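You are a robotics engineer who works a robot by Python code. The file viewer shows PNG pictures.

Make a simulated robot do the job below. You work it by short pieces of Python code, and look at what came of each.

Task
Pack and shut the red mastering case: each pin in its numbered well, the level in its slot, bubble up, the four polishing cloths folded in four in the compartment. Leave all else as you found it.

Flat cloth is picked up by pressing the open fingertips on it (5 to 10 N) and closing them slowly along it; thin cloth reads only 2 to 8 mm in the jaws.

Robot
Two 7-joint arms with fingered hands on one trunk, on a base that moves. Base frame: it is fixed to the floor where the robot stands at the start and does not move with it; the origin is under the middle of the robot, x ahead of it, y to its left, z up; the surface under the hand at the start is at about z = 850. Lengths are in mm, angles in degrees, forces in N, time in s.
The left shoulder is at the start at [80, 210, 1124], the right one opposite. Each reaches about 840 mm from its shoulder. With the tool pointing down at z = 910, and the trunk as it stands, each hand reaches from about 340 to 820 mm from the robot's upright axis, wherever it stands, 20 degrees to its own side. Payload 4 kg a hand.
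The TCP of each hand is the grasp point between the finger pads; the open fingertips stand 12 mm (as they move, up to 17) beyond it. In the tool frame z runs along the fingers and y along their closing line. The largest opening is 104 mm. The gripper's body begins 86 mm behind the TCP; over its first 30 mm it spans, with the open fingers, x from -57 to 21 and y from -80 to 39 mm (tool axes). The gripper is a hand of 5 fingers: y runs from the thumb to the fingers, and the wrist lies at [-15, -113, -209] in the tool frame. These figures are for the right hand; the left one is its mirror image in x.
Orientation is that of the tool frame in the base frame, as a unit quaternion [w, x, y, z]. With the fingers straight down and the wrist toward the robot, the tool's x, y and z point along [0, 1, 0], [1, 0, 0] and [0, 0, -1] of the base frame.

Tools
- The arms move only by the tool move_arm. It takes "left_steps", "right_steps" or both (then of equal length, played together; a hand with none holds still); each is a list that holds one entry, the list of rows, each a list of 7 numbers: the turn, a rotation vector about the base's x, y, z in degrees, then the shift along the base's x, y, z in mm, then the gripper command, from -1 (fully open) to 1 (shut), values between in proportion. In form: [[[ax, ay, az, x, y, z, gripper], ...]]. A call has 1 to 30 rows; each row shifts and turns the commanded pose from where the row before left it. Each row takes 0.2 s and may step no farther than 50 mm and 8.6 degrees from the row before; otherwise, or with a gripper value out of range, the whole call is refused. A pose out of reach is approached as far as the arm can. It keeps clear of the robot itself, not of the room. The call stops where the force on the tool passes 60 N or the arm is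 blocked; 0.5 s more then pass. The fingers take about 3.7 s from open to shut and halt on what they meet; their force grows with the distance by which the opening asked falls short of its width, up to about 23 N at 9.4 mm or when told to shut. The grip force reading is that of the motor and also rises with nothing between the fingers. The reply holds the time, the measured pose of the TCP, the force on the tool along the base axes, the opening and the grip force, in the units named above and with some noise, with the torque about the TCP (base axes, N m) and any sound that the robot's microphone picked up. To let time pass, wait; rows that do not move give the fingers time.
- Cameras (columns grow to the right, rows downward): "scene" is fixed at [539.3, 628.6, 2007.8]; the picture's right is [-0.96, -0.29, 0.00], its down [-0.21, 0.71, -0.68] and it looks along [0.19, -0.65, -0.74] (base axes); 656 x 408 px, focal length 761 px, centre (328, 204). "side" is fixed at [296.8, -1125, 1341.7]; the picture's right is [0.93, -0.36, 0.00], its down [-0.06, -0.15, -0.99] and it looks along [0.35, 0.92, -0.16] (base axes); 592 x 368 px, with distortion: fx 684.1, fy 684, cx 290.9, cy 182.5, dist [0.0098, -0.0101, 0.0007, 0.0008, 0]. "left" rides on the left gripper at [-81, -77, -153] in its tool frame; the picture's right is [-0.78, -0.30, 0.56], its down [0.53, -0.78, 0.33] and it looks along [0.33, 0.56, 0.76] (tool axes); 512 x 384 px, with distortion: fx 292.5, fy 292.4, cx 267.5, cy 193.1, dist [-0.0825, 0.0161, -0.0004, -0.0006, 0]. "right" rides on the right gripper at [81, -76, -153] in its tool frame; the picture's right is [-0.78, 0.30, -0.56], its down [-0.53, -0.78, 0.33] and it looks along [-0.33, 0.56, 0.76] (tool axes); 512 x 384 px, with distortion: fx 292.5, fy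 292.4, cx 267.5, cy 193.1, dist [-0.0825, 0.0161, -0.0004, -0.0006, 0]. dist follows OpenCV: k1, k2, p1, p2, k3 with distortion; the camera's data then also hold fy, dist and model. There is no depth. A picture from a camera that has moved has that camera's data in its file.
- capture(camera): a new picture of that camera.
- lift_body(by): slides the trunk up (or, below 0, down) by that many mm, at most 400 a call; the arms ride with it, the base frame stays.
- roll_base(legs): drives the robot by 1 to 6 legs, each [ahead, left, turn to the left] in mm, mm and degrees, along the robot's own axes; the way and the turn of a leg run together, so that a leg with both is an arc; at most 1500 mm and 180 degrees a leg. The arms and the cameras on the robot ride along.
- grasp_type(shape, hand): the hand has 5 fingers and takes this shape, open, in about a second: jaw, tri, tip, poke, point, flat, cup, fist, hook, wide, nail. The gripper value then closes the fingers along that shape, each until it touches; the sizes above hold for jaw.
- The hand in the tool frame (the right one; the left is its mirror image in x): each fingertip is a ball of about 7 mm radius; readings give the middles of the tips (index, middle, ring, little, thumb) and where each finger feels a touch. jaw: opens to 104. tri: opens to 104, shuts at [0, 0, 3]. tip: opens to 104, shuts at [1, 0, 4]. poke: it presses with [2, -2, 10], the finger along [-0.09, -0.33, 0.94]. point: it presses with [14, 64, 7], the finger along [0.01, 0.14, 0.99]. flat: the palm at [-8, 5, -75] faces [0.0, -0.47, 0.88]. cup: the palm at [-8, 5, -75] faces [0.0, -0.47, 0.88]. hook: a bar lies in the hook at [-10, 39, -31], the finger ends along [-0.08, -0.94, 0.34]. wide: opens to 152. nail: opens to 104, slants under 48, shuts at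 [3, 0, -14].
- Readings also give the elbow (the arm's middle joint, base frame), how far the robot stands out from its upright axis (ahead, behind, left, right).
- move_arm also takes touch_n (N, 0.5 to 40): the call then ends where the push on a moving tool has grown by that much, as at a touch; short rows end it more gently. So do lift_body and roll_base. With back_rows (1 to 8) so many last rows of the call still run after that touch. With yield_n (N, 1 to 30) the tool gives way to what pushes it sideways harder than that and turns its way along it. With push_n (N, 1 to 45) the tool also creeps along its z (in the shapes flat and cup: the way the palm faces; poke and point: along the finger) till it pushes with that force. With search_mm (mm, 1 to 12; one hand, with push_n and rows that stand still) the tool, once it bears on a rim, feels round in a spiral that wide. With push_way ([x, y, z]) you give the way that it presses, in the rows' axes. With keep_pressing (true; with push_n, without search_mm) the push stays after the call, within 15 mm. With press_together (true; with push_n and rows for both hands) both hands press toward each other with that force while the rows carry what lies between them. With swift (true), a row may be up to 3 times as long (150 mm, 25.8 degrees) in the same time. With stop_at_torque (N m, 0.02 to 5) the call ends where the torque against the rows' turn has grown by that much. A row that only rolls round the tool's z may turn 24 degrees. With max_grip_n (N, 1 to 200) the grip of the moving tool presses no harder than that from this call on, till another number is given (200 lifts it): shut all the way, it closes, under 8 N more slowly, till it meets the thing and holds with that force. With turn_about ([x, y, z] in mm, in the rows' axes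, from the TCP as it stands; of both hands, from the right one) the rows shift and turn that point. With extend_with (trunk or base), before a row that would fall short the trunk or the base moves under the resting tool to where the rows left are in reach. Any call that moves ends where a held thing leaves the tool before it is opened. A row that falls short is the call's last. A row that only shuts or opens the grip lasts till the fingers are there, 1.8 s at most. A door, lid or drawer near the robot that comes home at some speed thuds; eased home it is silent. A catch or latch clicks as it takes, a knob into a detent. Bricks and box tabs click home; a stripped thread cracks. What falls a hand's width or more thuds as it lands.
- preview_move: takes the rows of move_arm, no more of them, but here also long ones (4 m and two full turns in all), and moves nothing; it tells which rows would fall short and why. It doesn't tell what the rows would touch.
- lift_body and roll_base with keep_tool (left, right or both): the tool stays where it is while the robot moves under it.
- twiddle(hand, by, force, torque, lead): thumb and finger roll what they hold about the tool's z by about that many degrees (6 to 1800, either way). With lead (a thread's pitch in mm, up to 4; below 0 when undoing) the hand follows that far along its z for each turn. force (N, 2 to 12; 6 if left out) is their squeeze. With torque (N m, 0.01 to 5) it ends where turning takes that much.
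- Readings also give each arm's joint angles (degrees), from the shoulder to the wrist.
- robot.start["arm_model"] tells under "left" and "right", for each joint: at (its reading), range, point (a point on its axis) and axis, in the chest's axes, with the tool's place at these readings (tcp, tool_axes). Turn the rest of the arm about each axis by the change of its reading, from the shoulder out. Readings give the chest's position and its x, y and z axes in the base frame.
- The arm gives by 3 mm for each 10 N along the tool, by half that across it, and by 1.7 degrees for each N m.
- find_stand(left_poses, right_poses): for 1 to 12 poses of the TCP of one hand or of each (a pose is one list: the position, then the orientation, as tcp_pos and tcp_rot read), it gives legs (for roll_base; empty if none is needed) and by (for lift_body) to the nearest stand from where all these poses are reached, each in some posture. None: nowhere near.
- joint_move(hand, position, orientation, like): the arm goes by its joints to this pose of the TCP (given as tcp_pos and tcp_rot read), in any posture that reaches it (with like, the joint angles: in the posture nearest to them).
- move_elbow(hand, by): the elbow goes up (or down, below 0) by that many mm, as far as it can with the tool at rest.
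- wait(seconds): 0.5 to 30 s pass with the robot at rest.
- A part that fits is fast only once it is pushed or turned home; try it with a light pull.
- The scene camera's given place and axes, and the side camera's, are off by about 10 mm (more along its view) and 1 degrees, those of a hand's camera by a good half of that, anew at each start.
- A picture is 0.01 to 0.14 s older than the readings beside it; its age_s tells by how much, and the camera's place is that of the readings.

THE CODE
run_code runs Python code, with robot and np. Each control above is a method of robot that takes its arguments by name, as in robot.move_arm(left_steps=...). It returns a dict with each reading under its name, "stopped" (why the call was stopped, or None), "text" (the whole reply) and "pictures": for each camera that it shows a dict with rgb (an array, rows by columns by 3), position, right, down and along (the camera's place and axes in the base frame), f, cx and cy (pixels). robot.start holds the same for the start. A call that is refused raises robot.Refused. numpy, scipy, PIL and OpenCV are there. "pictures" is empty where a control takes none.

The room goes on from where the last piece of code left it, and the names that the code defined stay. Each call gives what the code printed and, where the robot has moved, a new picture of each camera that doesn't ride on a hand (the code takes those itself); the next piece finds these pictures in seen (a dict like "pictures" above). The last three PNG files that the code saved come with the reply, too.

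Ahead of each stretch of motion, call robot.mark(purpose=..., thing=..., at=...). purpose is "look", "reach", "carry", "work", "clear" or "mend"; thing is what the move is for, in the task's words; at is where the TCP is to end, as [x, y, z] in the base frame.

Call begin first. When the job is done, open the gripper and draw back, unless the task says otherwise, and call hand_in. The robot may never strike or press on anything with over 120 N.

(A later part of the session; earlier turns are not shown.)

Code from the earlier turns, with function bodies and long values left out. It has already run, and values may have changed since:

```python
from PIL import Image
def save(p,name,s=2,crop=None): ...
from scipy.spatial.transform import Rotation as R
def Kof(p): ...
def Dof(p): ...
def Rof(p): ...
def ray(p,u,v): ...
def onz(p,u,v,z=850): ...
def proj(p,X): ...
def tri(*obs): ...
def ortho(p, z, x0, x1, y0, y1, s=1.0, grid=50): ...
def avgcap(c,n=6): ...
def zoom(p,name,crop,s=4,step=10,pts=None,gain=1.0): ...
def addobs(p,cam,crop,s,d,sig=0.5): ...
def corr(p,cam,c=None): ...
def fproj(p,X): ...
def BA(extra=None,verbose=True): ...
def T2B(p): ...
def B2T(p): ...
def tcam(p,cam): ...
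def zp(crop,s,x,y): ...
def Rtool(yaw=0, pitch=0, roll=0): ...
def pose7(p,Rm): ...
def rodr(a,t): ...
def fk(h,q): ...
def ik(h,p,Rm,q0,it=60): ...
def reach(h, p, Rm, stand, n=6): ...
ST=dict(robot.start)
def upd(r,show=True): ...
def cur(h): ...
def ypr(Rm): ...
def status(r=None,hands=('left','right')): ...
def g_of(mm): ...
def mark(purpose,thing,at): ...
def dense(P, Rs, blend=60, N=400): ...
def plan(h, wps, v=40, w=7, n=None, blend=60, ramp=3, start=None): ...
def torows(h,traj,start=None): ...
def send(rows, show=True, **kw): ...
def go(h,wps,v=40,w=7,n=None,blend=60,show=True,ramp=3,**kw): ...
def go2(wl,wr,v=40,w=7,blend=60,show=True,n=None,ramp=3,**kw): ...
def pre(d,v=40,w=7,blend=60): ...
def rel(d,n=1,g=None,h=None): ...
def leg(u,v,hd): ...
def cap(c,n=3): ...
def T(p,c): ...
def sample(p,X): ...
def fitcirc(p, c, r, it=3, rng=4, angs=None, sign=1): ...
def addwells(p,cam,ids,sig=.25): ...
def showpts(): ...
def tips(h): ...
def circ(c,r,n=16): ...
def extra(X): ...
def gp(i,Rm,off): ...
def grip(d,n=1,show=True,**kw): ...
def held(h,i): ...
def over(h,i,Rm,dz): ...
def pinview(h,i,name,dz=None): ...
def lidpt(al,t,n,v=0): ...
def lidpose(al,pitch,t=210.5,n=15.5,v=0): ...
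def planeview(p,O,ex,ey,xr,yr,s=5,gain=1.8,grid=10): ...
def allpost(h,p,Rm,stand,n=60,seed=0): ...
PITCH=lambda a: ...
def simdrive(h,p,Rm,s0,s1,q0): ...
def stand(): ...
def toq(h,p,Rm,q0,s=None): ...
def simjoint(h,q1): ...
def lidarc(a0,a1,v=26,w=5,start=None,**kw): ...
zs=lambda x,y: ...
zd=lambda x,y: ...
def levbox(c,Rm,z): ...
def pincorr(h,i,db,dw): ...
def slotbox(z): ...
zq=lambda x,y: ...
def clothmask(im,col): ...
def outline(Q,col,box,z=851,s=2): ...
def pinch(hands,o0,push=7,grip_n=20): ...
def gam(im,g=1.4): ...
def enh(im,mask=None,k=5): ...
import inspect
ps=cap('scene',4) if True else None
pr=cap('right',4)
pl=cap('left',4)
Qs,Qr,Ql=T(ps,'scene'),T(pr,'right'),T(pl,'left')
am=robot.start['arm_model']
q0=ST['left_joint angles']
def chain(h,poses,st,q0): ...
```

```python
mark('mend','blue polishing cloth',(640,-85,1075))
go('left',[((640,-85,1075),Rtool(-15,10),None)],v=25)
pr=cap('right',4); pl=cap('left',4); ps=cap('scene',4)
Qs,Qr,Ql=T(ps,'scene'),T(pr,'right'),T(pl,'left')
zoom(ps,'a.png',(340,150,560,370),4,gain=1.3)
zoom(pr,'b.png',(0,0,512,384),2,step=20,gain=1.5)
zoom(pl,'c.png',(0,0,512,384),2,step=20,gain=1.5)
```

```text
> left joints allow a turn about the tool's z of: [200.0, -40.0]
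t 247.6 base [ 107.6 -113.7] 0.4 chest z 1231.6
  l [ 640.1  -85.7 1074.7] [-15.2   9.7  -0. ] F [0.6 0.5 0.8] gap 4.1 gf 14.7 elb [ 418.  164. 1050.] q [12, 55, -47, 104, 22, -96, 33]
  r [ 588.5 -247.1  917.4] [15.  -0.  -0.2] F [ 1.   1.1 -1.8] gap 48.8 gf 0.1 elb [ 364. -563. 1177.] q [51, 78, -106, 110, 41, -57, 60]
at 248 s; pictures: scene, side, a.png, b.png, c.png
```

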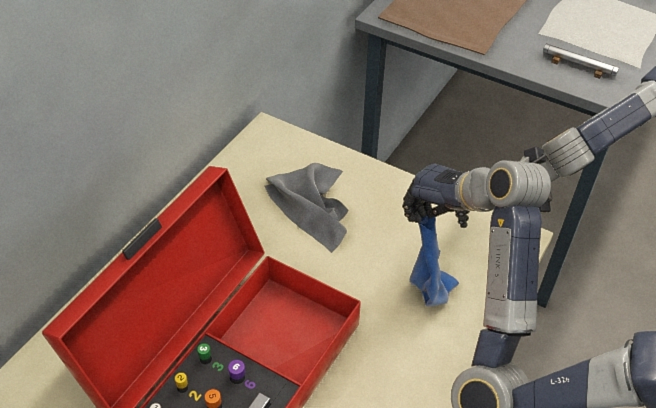

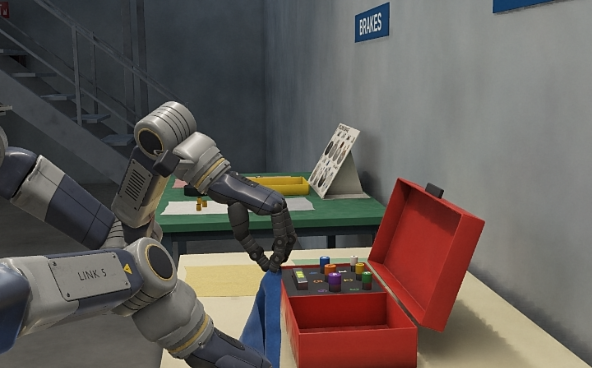

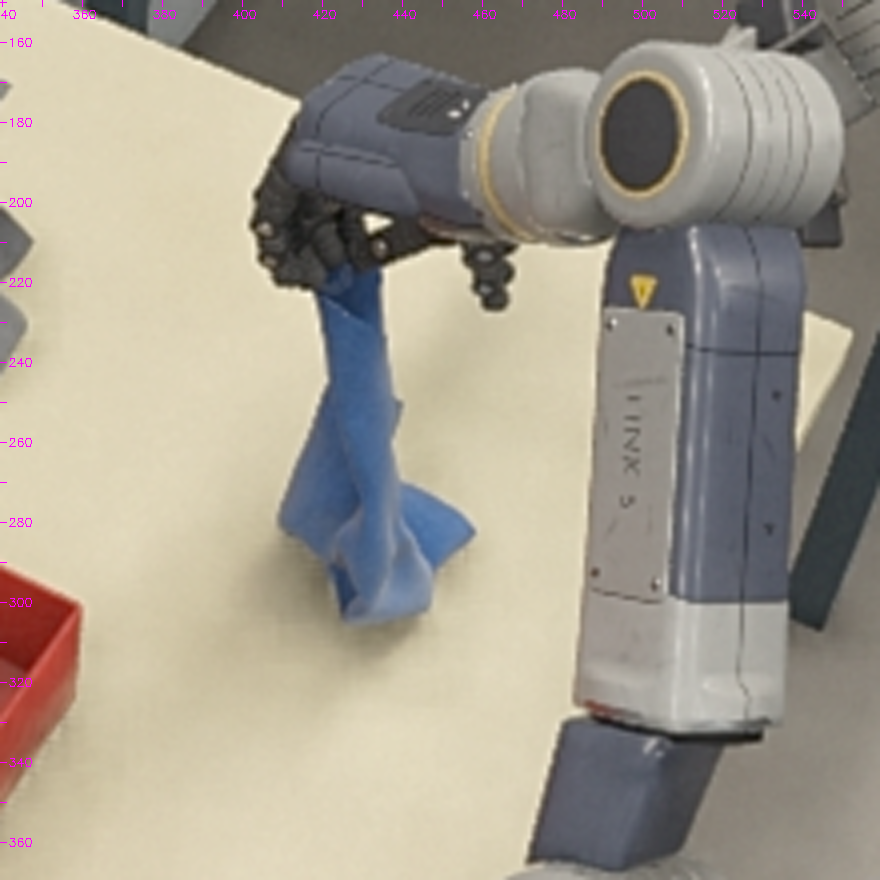

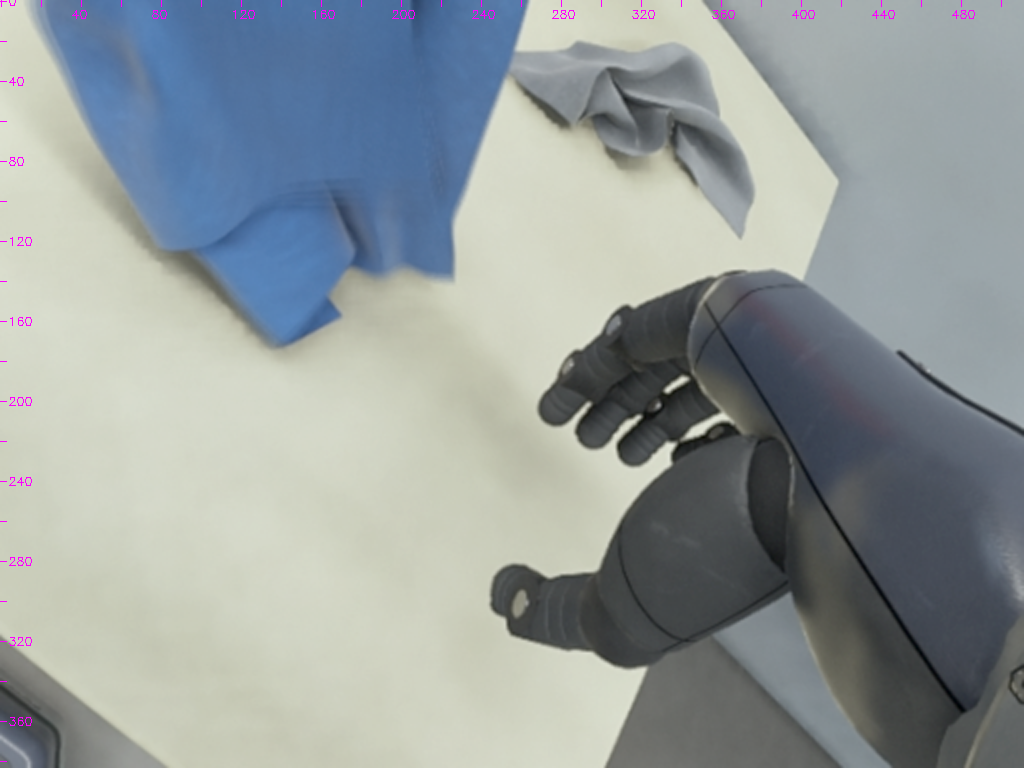

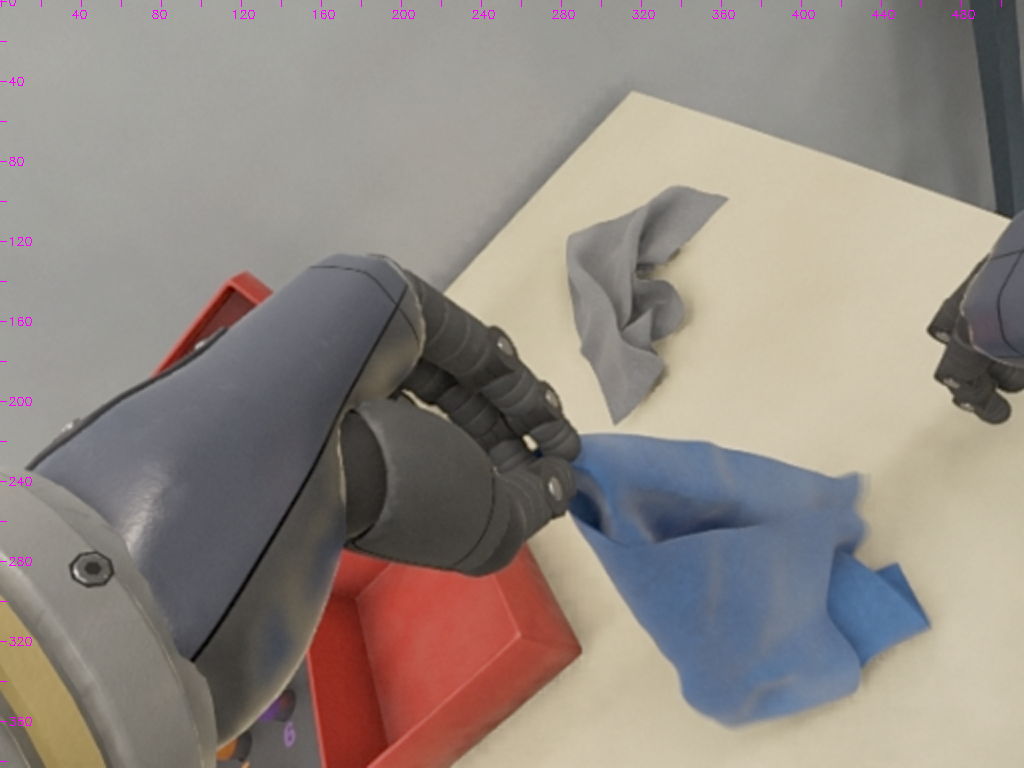

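```python
pr=cap('right',4); pl=cap('left',4); ps=cap('scene',4);pd=cap('side',4)
Qs,Qr,Ql,Qd=T(ps,'scene'),T(pr,'right'),T(pl,'left'),T(pd,'side')
zoom(pr,'b.png',(0,0,280,200),4,step=10,gain=1.3)
zoom(pl,'c.png',(270,190,490,380),4,step=10,gain=1.3)
zoom(ps,'a.png',(390,200,480,320),8,gain=1.3)
print(tri((Qr,225,138),(Ql,431,237)))
print(tri((Qr,169,157),(Ql,449,281)), tri((Qr,139,173),(Ql,464,313)))
print(Qr['position'],Ql['position'])
```

```text
(array([ 649.2, -174.3,  882.1]), [1.1, 1.1])
(array([ 610.2, -154.9,  862.2]), [0.0, 0.0]) (array([ 582.9, -145.8,  855.5]), [4.8, 4.8])
[ 491.3 -185.8 1069.3] [ 517.2 -131.8 1215.5]
at 249 s; pictures: b.png, c.png, a.png
```

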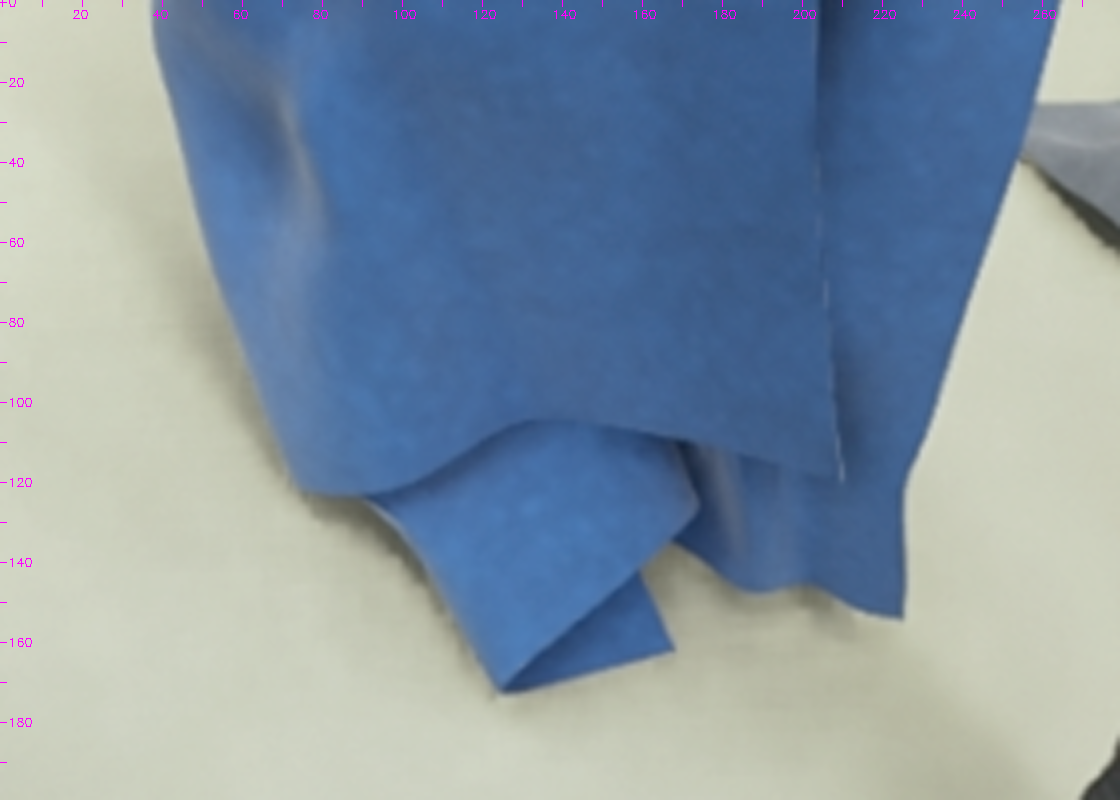

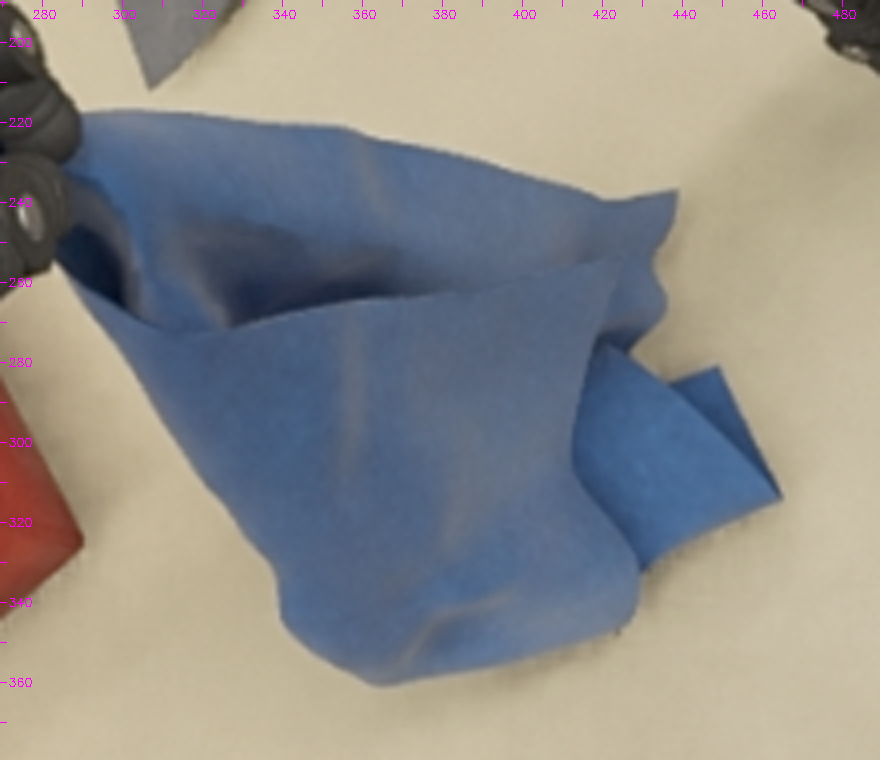

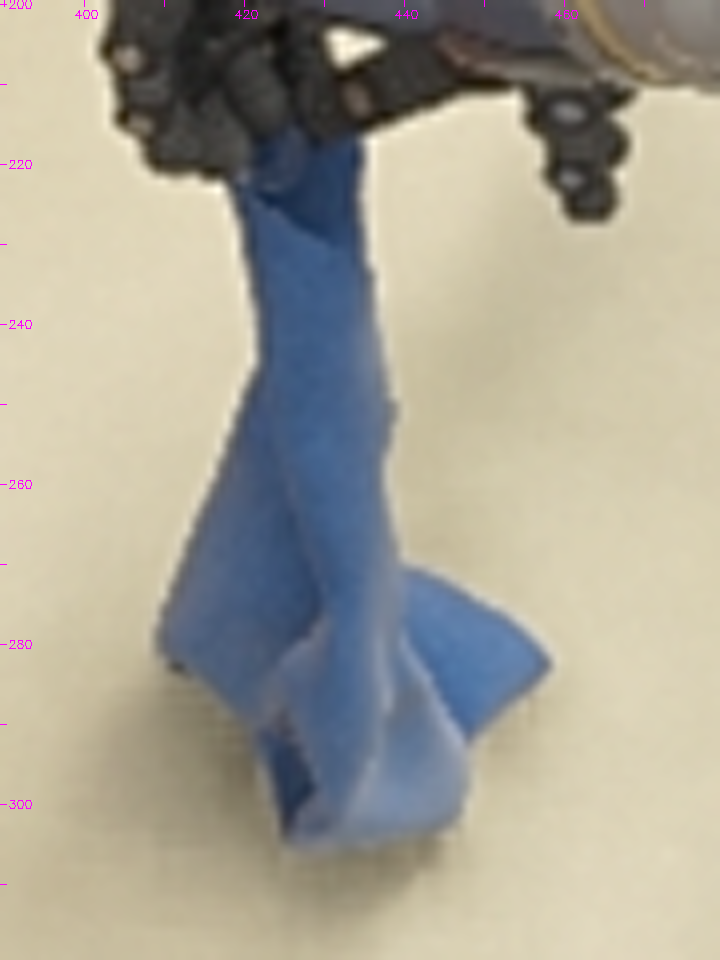

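```python
C1=tri((Qr,225,154),(Ql,438,237));C2=tri((Qr,209,118),(Ql,423,254));C3=tri((Qr,168,162),(Ql,449,281))
print(C1,C2,C3,cur('left')[0])
def edge3(Qa,pa,Qb,polyb):
    # point pa in picture a, matched on polyline polyb in picture b by least ray distance
    polyb=np.array(polyb,float);best=None
    for i in range(len(polyb)-1):
        for t in np.linspace(0,1,40):
            q=polyb[i]*(1-t)+polyb[i+1]*t;X,e=tri((Qa,*pa),(Qb,*q))
            o,d=ray(Qa,*pa);err=np.linalg.norm(np.cross(X-o,d/np.linalg.norm(d)))
            if best is None or err<best[0]: best=(err,X,q)
    return best
e1=[(438,237),(423,239),(412,237),(385,228),(355,221),(300,217)]
for p in [(226,119),(236,90),(250,45),(264,2)]: print('far flap vert edge',edge3(Qr,p,Ql,e1))
e2=[(423,254),(400,258),(375,263),(350,266),(320,272)]
for p in [(206,80),(204,40),(203,2)]: print('near flap vert edge',edge3(Qr,p,Ql,e2))
b1=[(438,237),(436,247),(432,254),(436,266),(427,277)]
for p in [(213,151),(200,146),(188,148),(170,135)]: print('far flap bottom',edge3(Qr,p,Ql,b1))
b2=[(423,254),(418,275),(413,295),(413,307),(428,328),(429,342)]
for p in [(170,109),(135,104),(95,123)]: print('near flap bottom',edge3(Qr,p,Ql,b2))
print(proj(Qs,[C1[0],C2[0],C3[0]]),proj(Qd,[C1[0],C2[0],C3[0]]))
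```

```text
(array([ 651.7, -182.7,  863.6]), [0.1, 0.1]) (array([ 636.3, -155.2,  898.4]), [0.6, 0.6]) (array([ 613.5, -155.7,  849.5]), [0.0, 0.0]) [ 640.1  -85.7 1074.7]
far flap vert edge (np.float64(0.016586144031266615), array([ 770.1, -147. ,  766.4]), array([376.5, 226. ]))
far flap vert edge (np.float64(0.0023045487186426523), array([ 642.5, -157.2,  931.6]), array([412., 237.]))
far flap vert edge (np.float64(0.006948498904046774), array([ 686.7, -135.9,  932.4]), array([366.5, 223.7]))
far flap vert edge (np.float64(0.00564221084603594), array([ 668.3, -131.9,  973.6]), array([359.6, 222.1]))
near flap vert edge (np.float64(0.029560036969552273), array([ 636.1, -138.8,  923.4]), array([404.7, 257.2]))
near flap vert edge (np.float64(0.018714840947044082), array([ 635.6, -124.8,  945.8]), array([387.2, 260.6]))
near flap vert edge (np.float64(0.0019645396885160163), array([ 634.6, -114.3,  964.5]), array([372.4, 263.3]))
far flap bottom (np.float64(0.02439974224481285), array([ 646.4, -173.6,  860.8]), array([436.1, 246.5]))
far flap bottom (np.float64(0.054059319037409855), array([ 641.8, -163.1,  858.4]), array([432.7, 256.2]))
far flap bottom (np.float64(0.07000623438056128), array([ 632.7, -157.9,  856.5]), array([435.8, 265.4]))
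far flap bottom (np.float64(0.8741626806392462), array([ 629. , -141.2,  856.9]), array([427., 277.]))
near flap bottom (np.float64(0.13464726821543452), array([ 624.8, -131.7,  887. ]), array([416.8, 279.6]))
near flap bottom (np.float64(0.04222962736898734), array([ 613. , -111.4,  875.5]), array([413. , 303.6]))
near flap bottom (np.float64(0.07579856436492981), array([ 587.3, -102.7,  859.3]), array([428.3, 331.6]))
[[433.8 250.2]
 [437.  251.4]
 [444.8 271.9]] [[283.6 437.6]
 [269.8 403.8]
 [253.8 438.8]]
at 249 s; pictures: none, as the robot has not moved
```

```python
Rg=Rtool(12,0,20)
wp=[((645,-222,888),Rg,44),((645,-165,878),Rg,44)]
pre({'right':wp})
mark('reach','blue polishing cloth',(645,-165,878))
go('right',wp,v=20,w=5,blend=40)
pr=cap('right',3); pl=cap('left',3)
Qr,Ql=T(pr,'right'),T(pl,'left')
zoom(pr,'b.png',(120,100,380,340),4,step=10,gain=1.4)
zoom(pl,'c.png',(270,140,512,380),4,step=10,gain=1.4)
print(tips('right'))
```

```text
8 rows: every row is in reach
right fingertips at the last pose, as now bent (base frame): [[615.0, -317.0, 876.0], [614.0, -333.0, 870.0], [614.0, -351.0, 868.0], [614.0, -369.0, 875.0], [549.0, -320.0, 875.0]]
  > right joints allow a turn about the tool's z of: [90.0, -10.0]
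t 250.9 base [ 107.6 -113.7] 0.4 chest z 1232.9
  l [ 640.2  -85.5 1074.6] [-15.2   9.7  -0. ] F [ 0.4 -0.3  0.8] gap 4.1 gf 15.2 elb [ 417.  164. 1050.] q [13, 55, -47, 104, 22, -96, 33]
  r [ 645.  -165.4  878.2] [12.  -0.2 20. ] F [0.2 1.4 0.8] gap 44.6 gf 0.1 elb [ 388. -521. 1122.] q [41, 68, -102, 90, 50, -40, 58]
[[ 672.4 -153.1  875.9]
 [ 675.2 -167.1  870.6]
 [ 679.8 -184.3  868. ]
 [ 686.  -202.7  874.6]
 [ 615.7 -171.   875.5]]
at 251 s; pictures: scene, side, b.png, c.png
```

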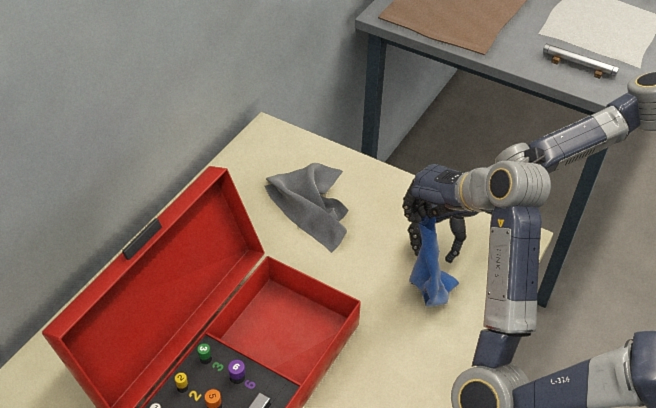

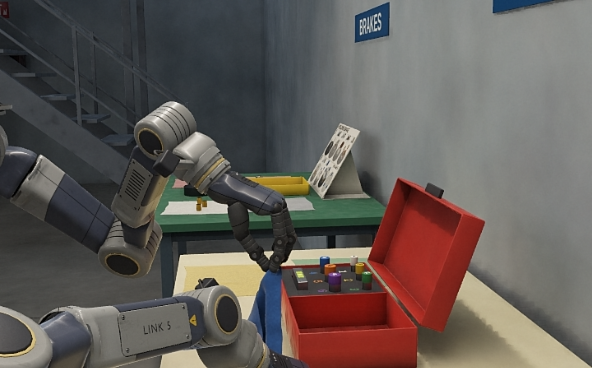

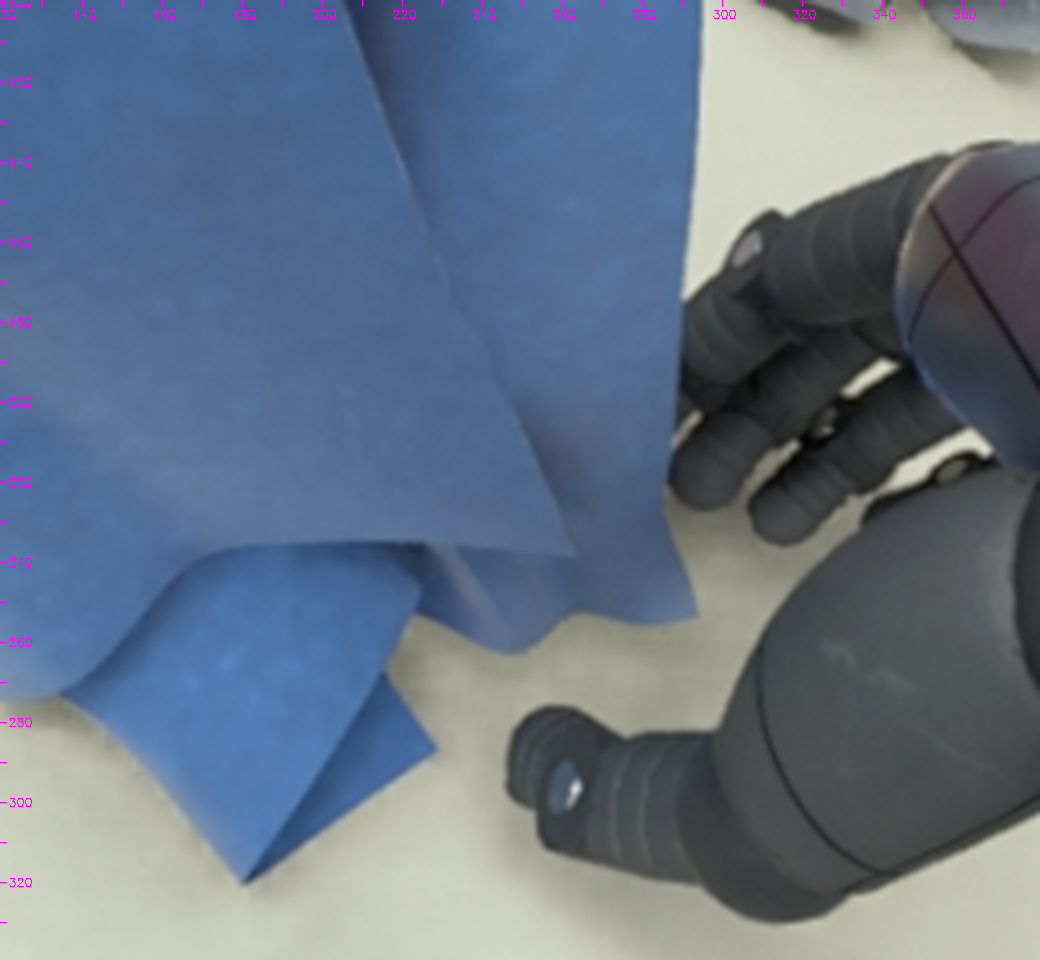

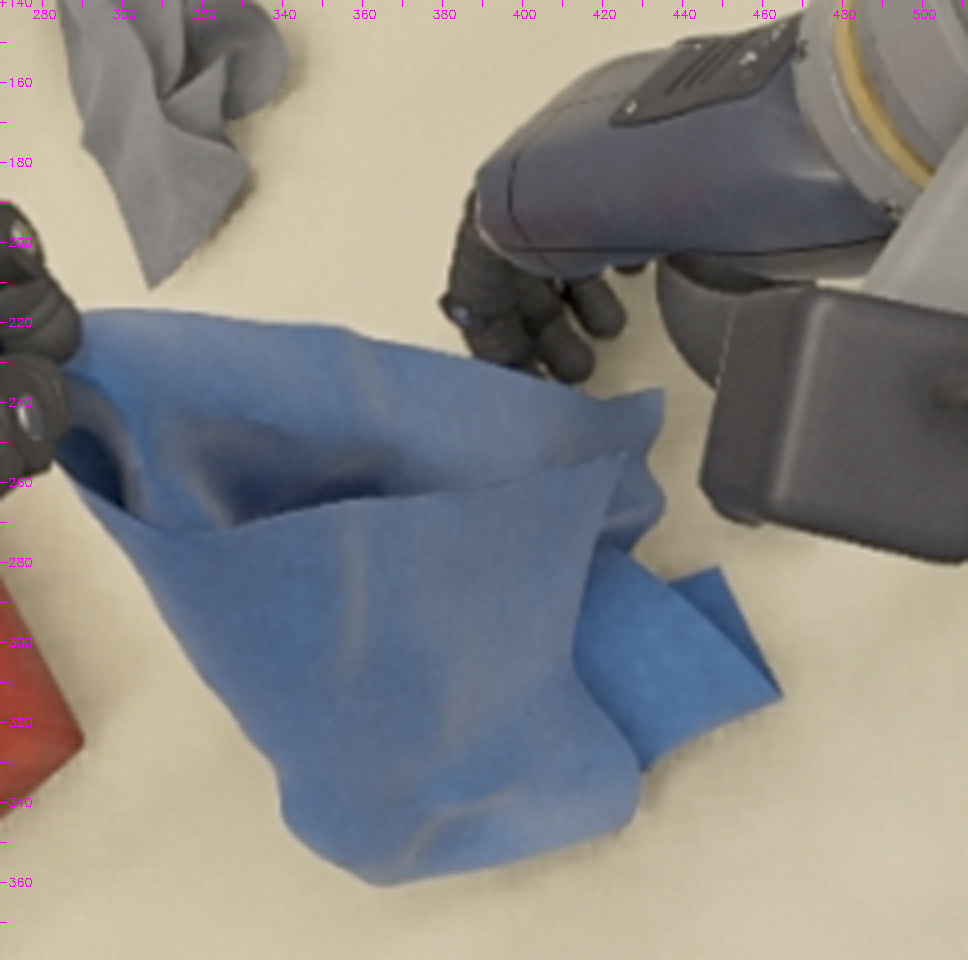

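```python
print(tri((Qr,293,253),(Ql,435,237)),tri((Qr,263,238),(Ql,425,253)),tri((Qr,286,222),(Ql,421,239)))
p,Rm=cur('right');print(proj(Qr,[p+Rm@np.array([0,0,3]),p+Rm@np.array([6,0,3]),p+Rm@np.array([-11,0,3])]))
```

```text
(array([ 652. , -179.3,  868.9]), [0.4, 0.4]) (array([ 634.7, -156.3,  899.8]), [0.3, 0.3]) (array([ 639.6, -161.8,  920.5]), [0.6, 0.6])
[[272.6 246.3]
 [265.5 241.9]
 [285.4 254.1]]
at 251 s; pictures: none, as the robot has not moved
```

```python
mark('work','blue polishing cloth',(645,-161,880))
send({'right':rel((0,4,2),2,g=1.,h='right')+[[0]*6+[1.]]},max_grip_n=15)
pr=cap('right',3); Qr=T(pr,'right')
zoom(pr,'b.png',(120,100,380,340),4,step=10,gain=1.4)
```

```text
> right joints allow a turn about the tool's z of: [80.0, -10.0]
t 251.9 base [ 107.6 -113.7] 0.4 chest z 1232.9
  l [ 640.1  -85.5 1074.6] [-15.2   9.7  -0. ] F [ 0.4 -0.3  0.8] gap 4.1 gf 14.6 elb [ 417.  164. 1050.] q [13, 55, -47, 104, 22, -96, 33]
  r [ 644.8 -161.4  879.7] [12.  -0.2 20. ] F [-0.4  0.2  1.2] gap 23.7 gf 0.1 elb [ 389. -519. 1121.] q [41, 67, -102, 90, 49, -41, 58]
at 252 s; pictures: scene, side, b.png
```

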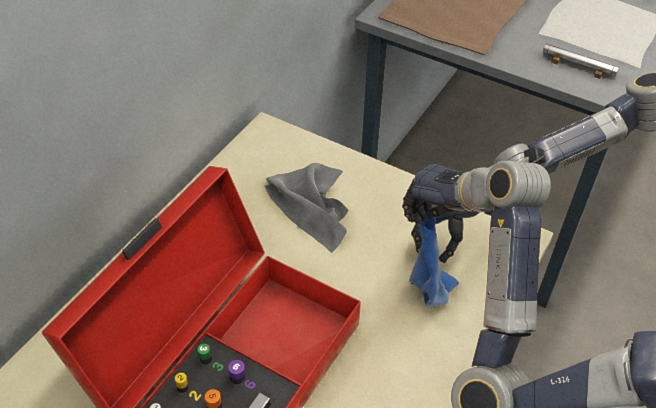

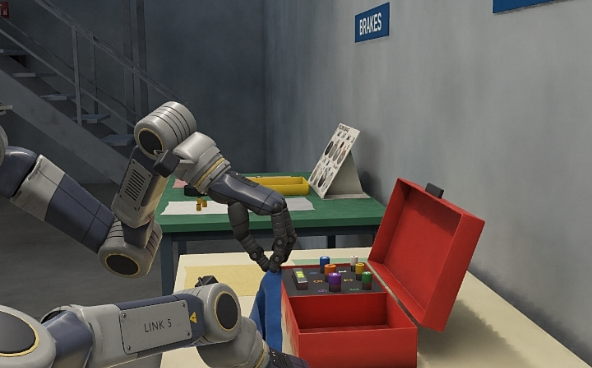

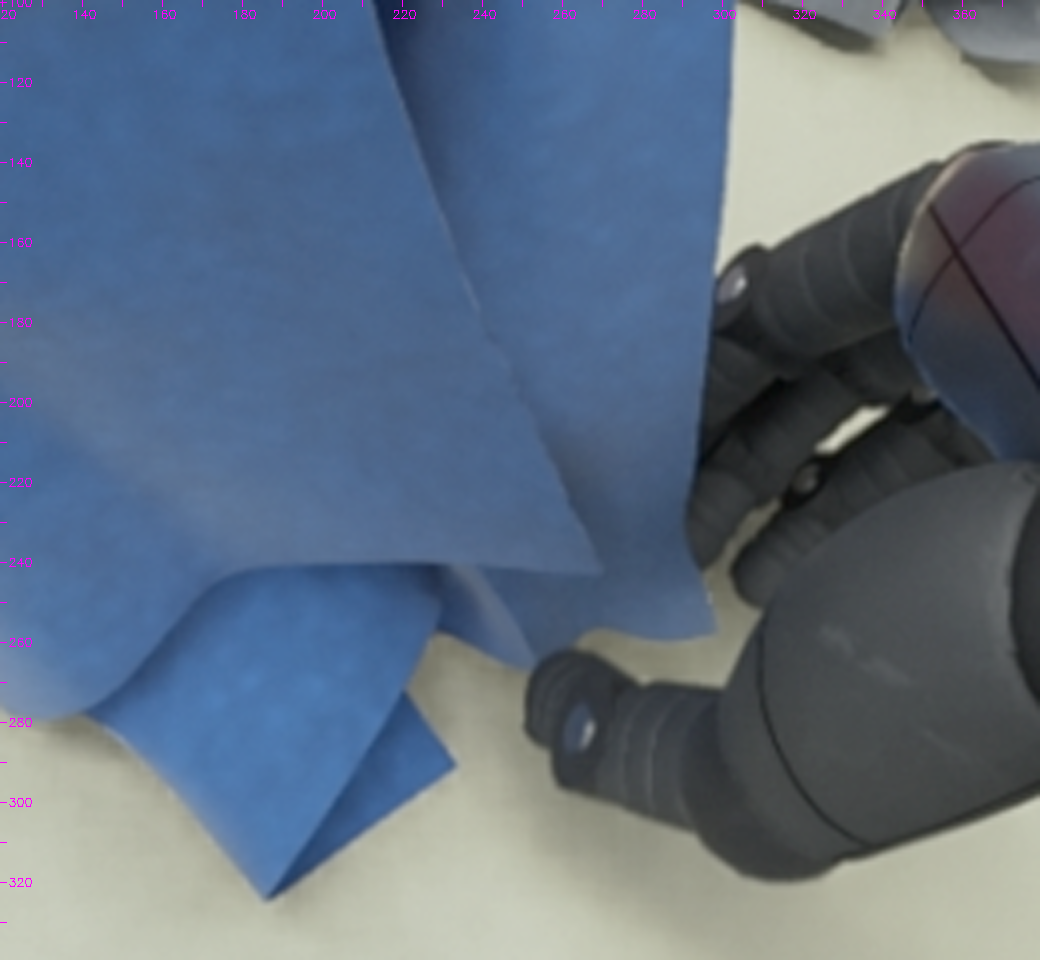

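```python
grip({'right':1.},5)
def ease(n,ramp=3):
    i=np.arange(n);sp=np.minimum(1,np.minimum((i+.7)/(ramp+.3),(n-i-.3)/(ramp+.3)));return np.cumsum(sp)/sp.sum()
def slerp(Ra,Rb,t): return (R.from_rotvec(R.from_matrix(Rb@Ra.T).as_rotvec()*t).as_matrix())@Ra
def prevrows(rows):
    n=max(len(r) for r in rows.values());r=robot.preview_move(**{h+'_steps':[rows[h][:30]] for h in rows});print(n,'rows:',r['text'].split('\n')[0:3])
pL,RL=cur('left');pR,RR=cur('right');d0=pR-pL;th0=np.degrees(np.arctan2(-d0[1],-d0[2]));print(d0,np.linalg.norm(d0),th0)
tl,tr=[],[]
for t in ease(16):
    L=pL+(np.array([745,-60,1105])-pL)*np.array([t**1.5,t,min(1,2*t)]);th=np.radians(th0+(90-th0)*t);D=np.linalg.norm(d0)*(1-t)+203*t-6*np.sin(np.pi*t)
    tl.append((L,slerp(RL,Rtool(-8,0),t),1.));tr.append((L+np.array([d0[0]*(1-t),-D*np.sin(th),-D*np.cos(th)]),slerp(RR,Rtool(8,0),t**1.5),1.))
rows={'left':torows('left',tl),'right':torows('right',tr)};prevrows(rows)
pr=cap('right',3); zoom(pr,'b.png',(120,100,380,340),4,step=10,gain=1.4)
```

```text
> right joints allow a turn about the tool's z of: [80.0, -10.0]
t 256.2 base [ 107.6 -113.7] 0.4 chest z 1232.9
  l [ 640.1  -85.5 1074.4] [-15.2   9.7  -0. ] F [ 0.3 -0.5  0.3] gap 4.1 gf 14.9 elb [ 417.  164. 1050.] q [13, 55, -47, 104, 22, -96, 33]
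  r [ 644.8 -161.5  879.8] [12.  -0.2 20. ] F [-0.4  0.4  1.8] gap 0.0 gf 14.6 elb [ 389. -519. 1121.] q [41, 67, -102, 90, 49, -41, 58]
[   4.7  -76.  -194.6] 208.9555215829437 21.324714878973523
16 rows: ['every row is in reach', 'left fingertips at the last pose, as now bent (base frame): [[712.0, -255.0, 1101.0], [717.0, -239.0, 1102.0], [720.0, -222.0, 1105.0], [728.0, -208.0, 1117.0], [705.0, -245.0, 1105.0]]', 'right fingertips at the last pose, as now bent (base frame): [[658.0, -441.0, 1101.0], [656.0, -454.0, 1099.0], [651.0, -470.0, 1105.0], [651.0, -485.0, 1117.0], [647.0, -443.0, 1101.0]]']
at 256 s; pictures: scene, side, b.png
```

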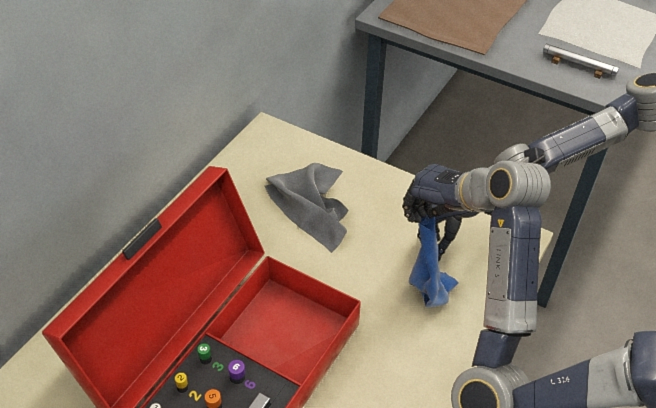

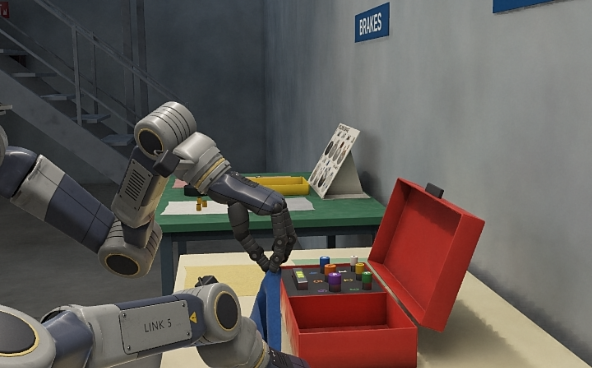

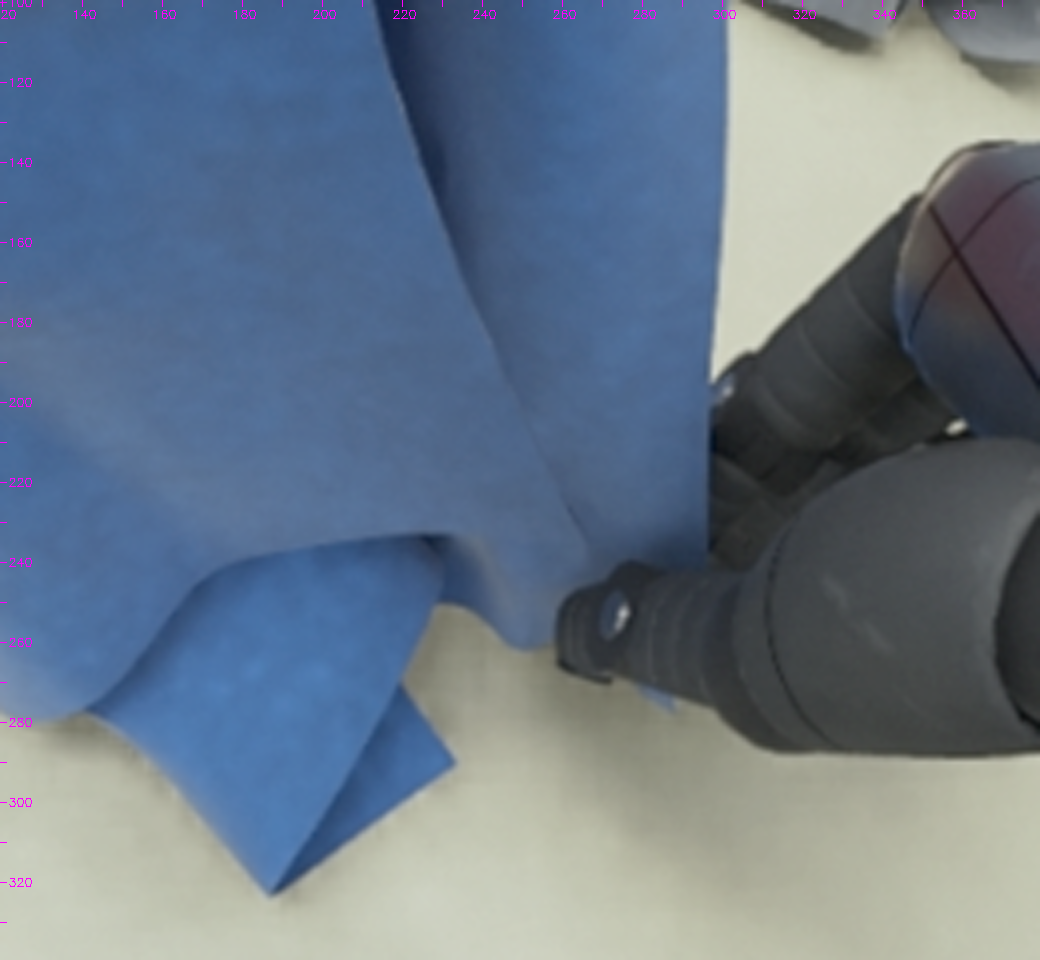

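```python
mark('carry','blue polishing cloth',(745,-263,1105))
send(rows)
def look(n=3):
    global pr,pl,ps,pd,Qs,Qr,Ql,Qd
    pr=cap('right',n); pl=cap('left',n); ps=cap('scene',n);pd=cap('side',n)
    Qs,Qr,Ql,Qd=T(ps,'scene'),T(pr,'right'),T(pl,'left'),T(pd,'side')
look();look()
zoom(pr,'b.png',(0,0,512,384),2,step=20,gain=1.4)
zoom(pl,'c.png',(0,0,512,384),2,step=20,gain=1.4)
zoom(ps,'a.png',(320,100,520,300),4,gain=1.3)
```

```text
> left joints allow a turn about the tool's z of: [90.0, -90.0]
  > right joints allow a turn about the tool's z of: [110.0, -90.0]
t 260.4 base [ 107.6 -113.7] 0.4 chest z 1232.6
  l [ 745.7  -60.1 1105.3] [-8.   0.6  0.3] F [ 0.9 -0.9  2.2] gap 4.1 gf 14.6 elb [ 466.  142. 1129.] q [6, 73, -40, 71, 29, -93, 27]
  r [ 745.3 -262.8 1105. ] [ 8.3 -0.   0.3] F [-0.1  1.1 -0.5] gap 0.0 gf 15.2 elb [ 420. -508. 1293.] q [35, 102, -88, 76, 79, -64, 37]
at 261 s; pictures: scene, side, b.png, c.png, a.png
```

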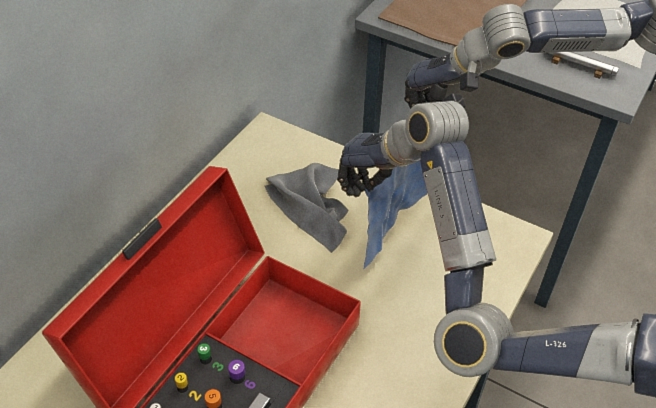

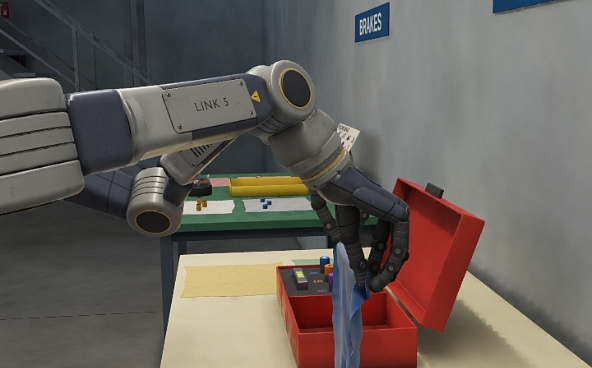

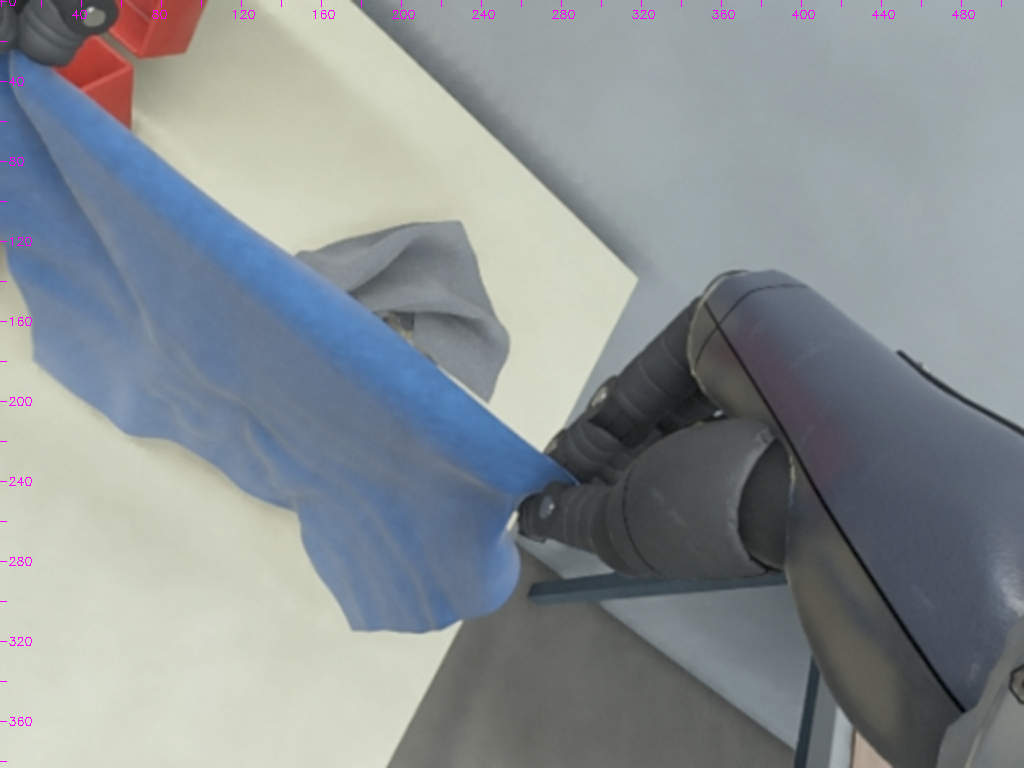

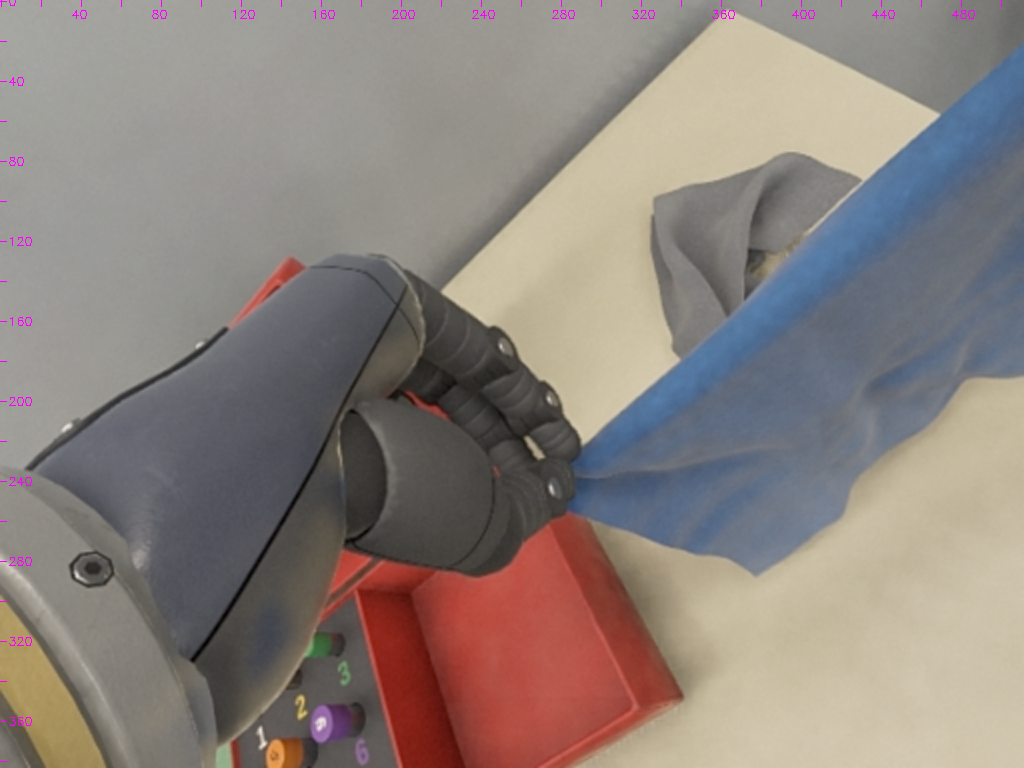

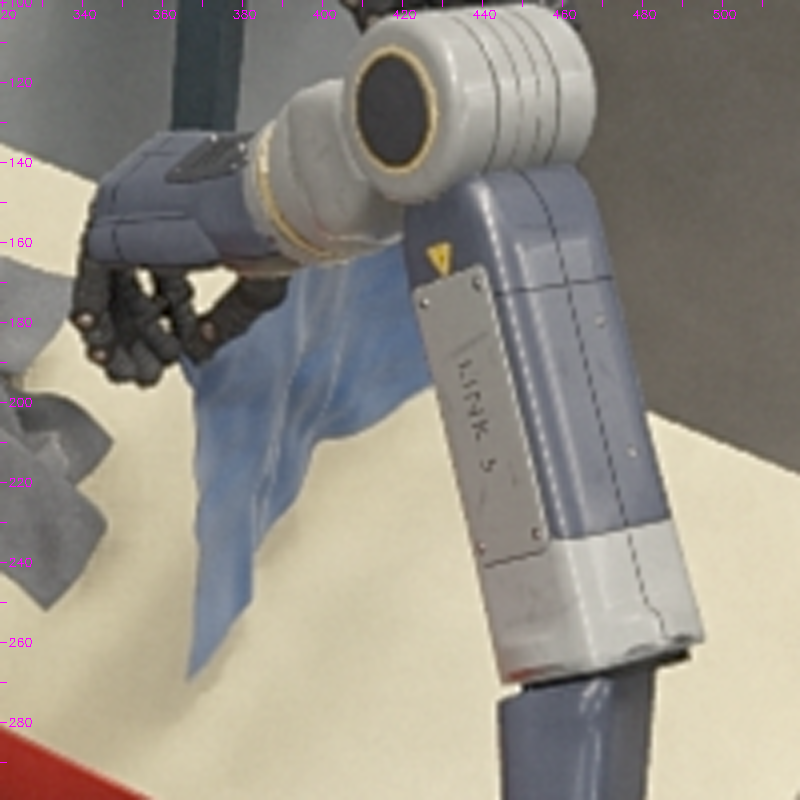

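```python
print(tri((Qr,17,179),(Ql,377,286),(Qs,366.5,270)))
zoom(pd,'a.png',(300,200,430,368),6,gain=1.5)
e=[(377,286),(420,257),(428,238),(465,210),(483,189),(511,187)]
for p in [(65,216),(90,222),(120,243),(148,254),(160,290),(175,314)]: print(edge3(Qr,p,Ql,e))
pv=planeview(pr and Qr,(745,0,0),np.array([0,-1,0.]),np.array([0,0,-1.]),(20,320),(-1150,-840),s=3,gain=1.5,grid=20)
Image.fromarray(pv).save('b.png')
pv=planeview(Ql,(745,0,0),np.array([0,-1,0.]),np.array([0,0,-1.]),(20,320),(-1150,-840),s=3,gain=1.5,grid=20)
Image.fromarray(pv).save('c.png')
```

```text
(array([733.1, -57.3, 882.4]), [1.1, 0.5, 1.5])
(np.float64(5.178557502519261e-05), array([ 682.4, -166.4, 1125.5]), array([507.4, 187.3]))
(np.float64(0.0034950780597737333), array([ 693.4, -170.8, 1094.1]), array([491.6, 188.4]))
(np.float64(0.008395615593223384), array([ 707.5, -187.8, 1034.7]), array([493.1, 188.3]))
(np.float64(0.472290445703441), array([ 746.5, -217.9,  900.4]), array([483., 189.]))
(np.float64(3.951441234773129), array([ 617.3, -158.1, 1445.7]), array([377., 286.]))
(np.float64(6.03418962191006), array([ 627.6, -151.6, 1406.7]), array([377., 286.]))
at 261 s; pictures: a.png, b.png, c.png
```

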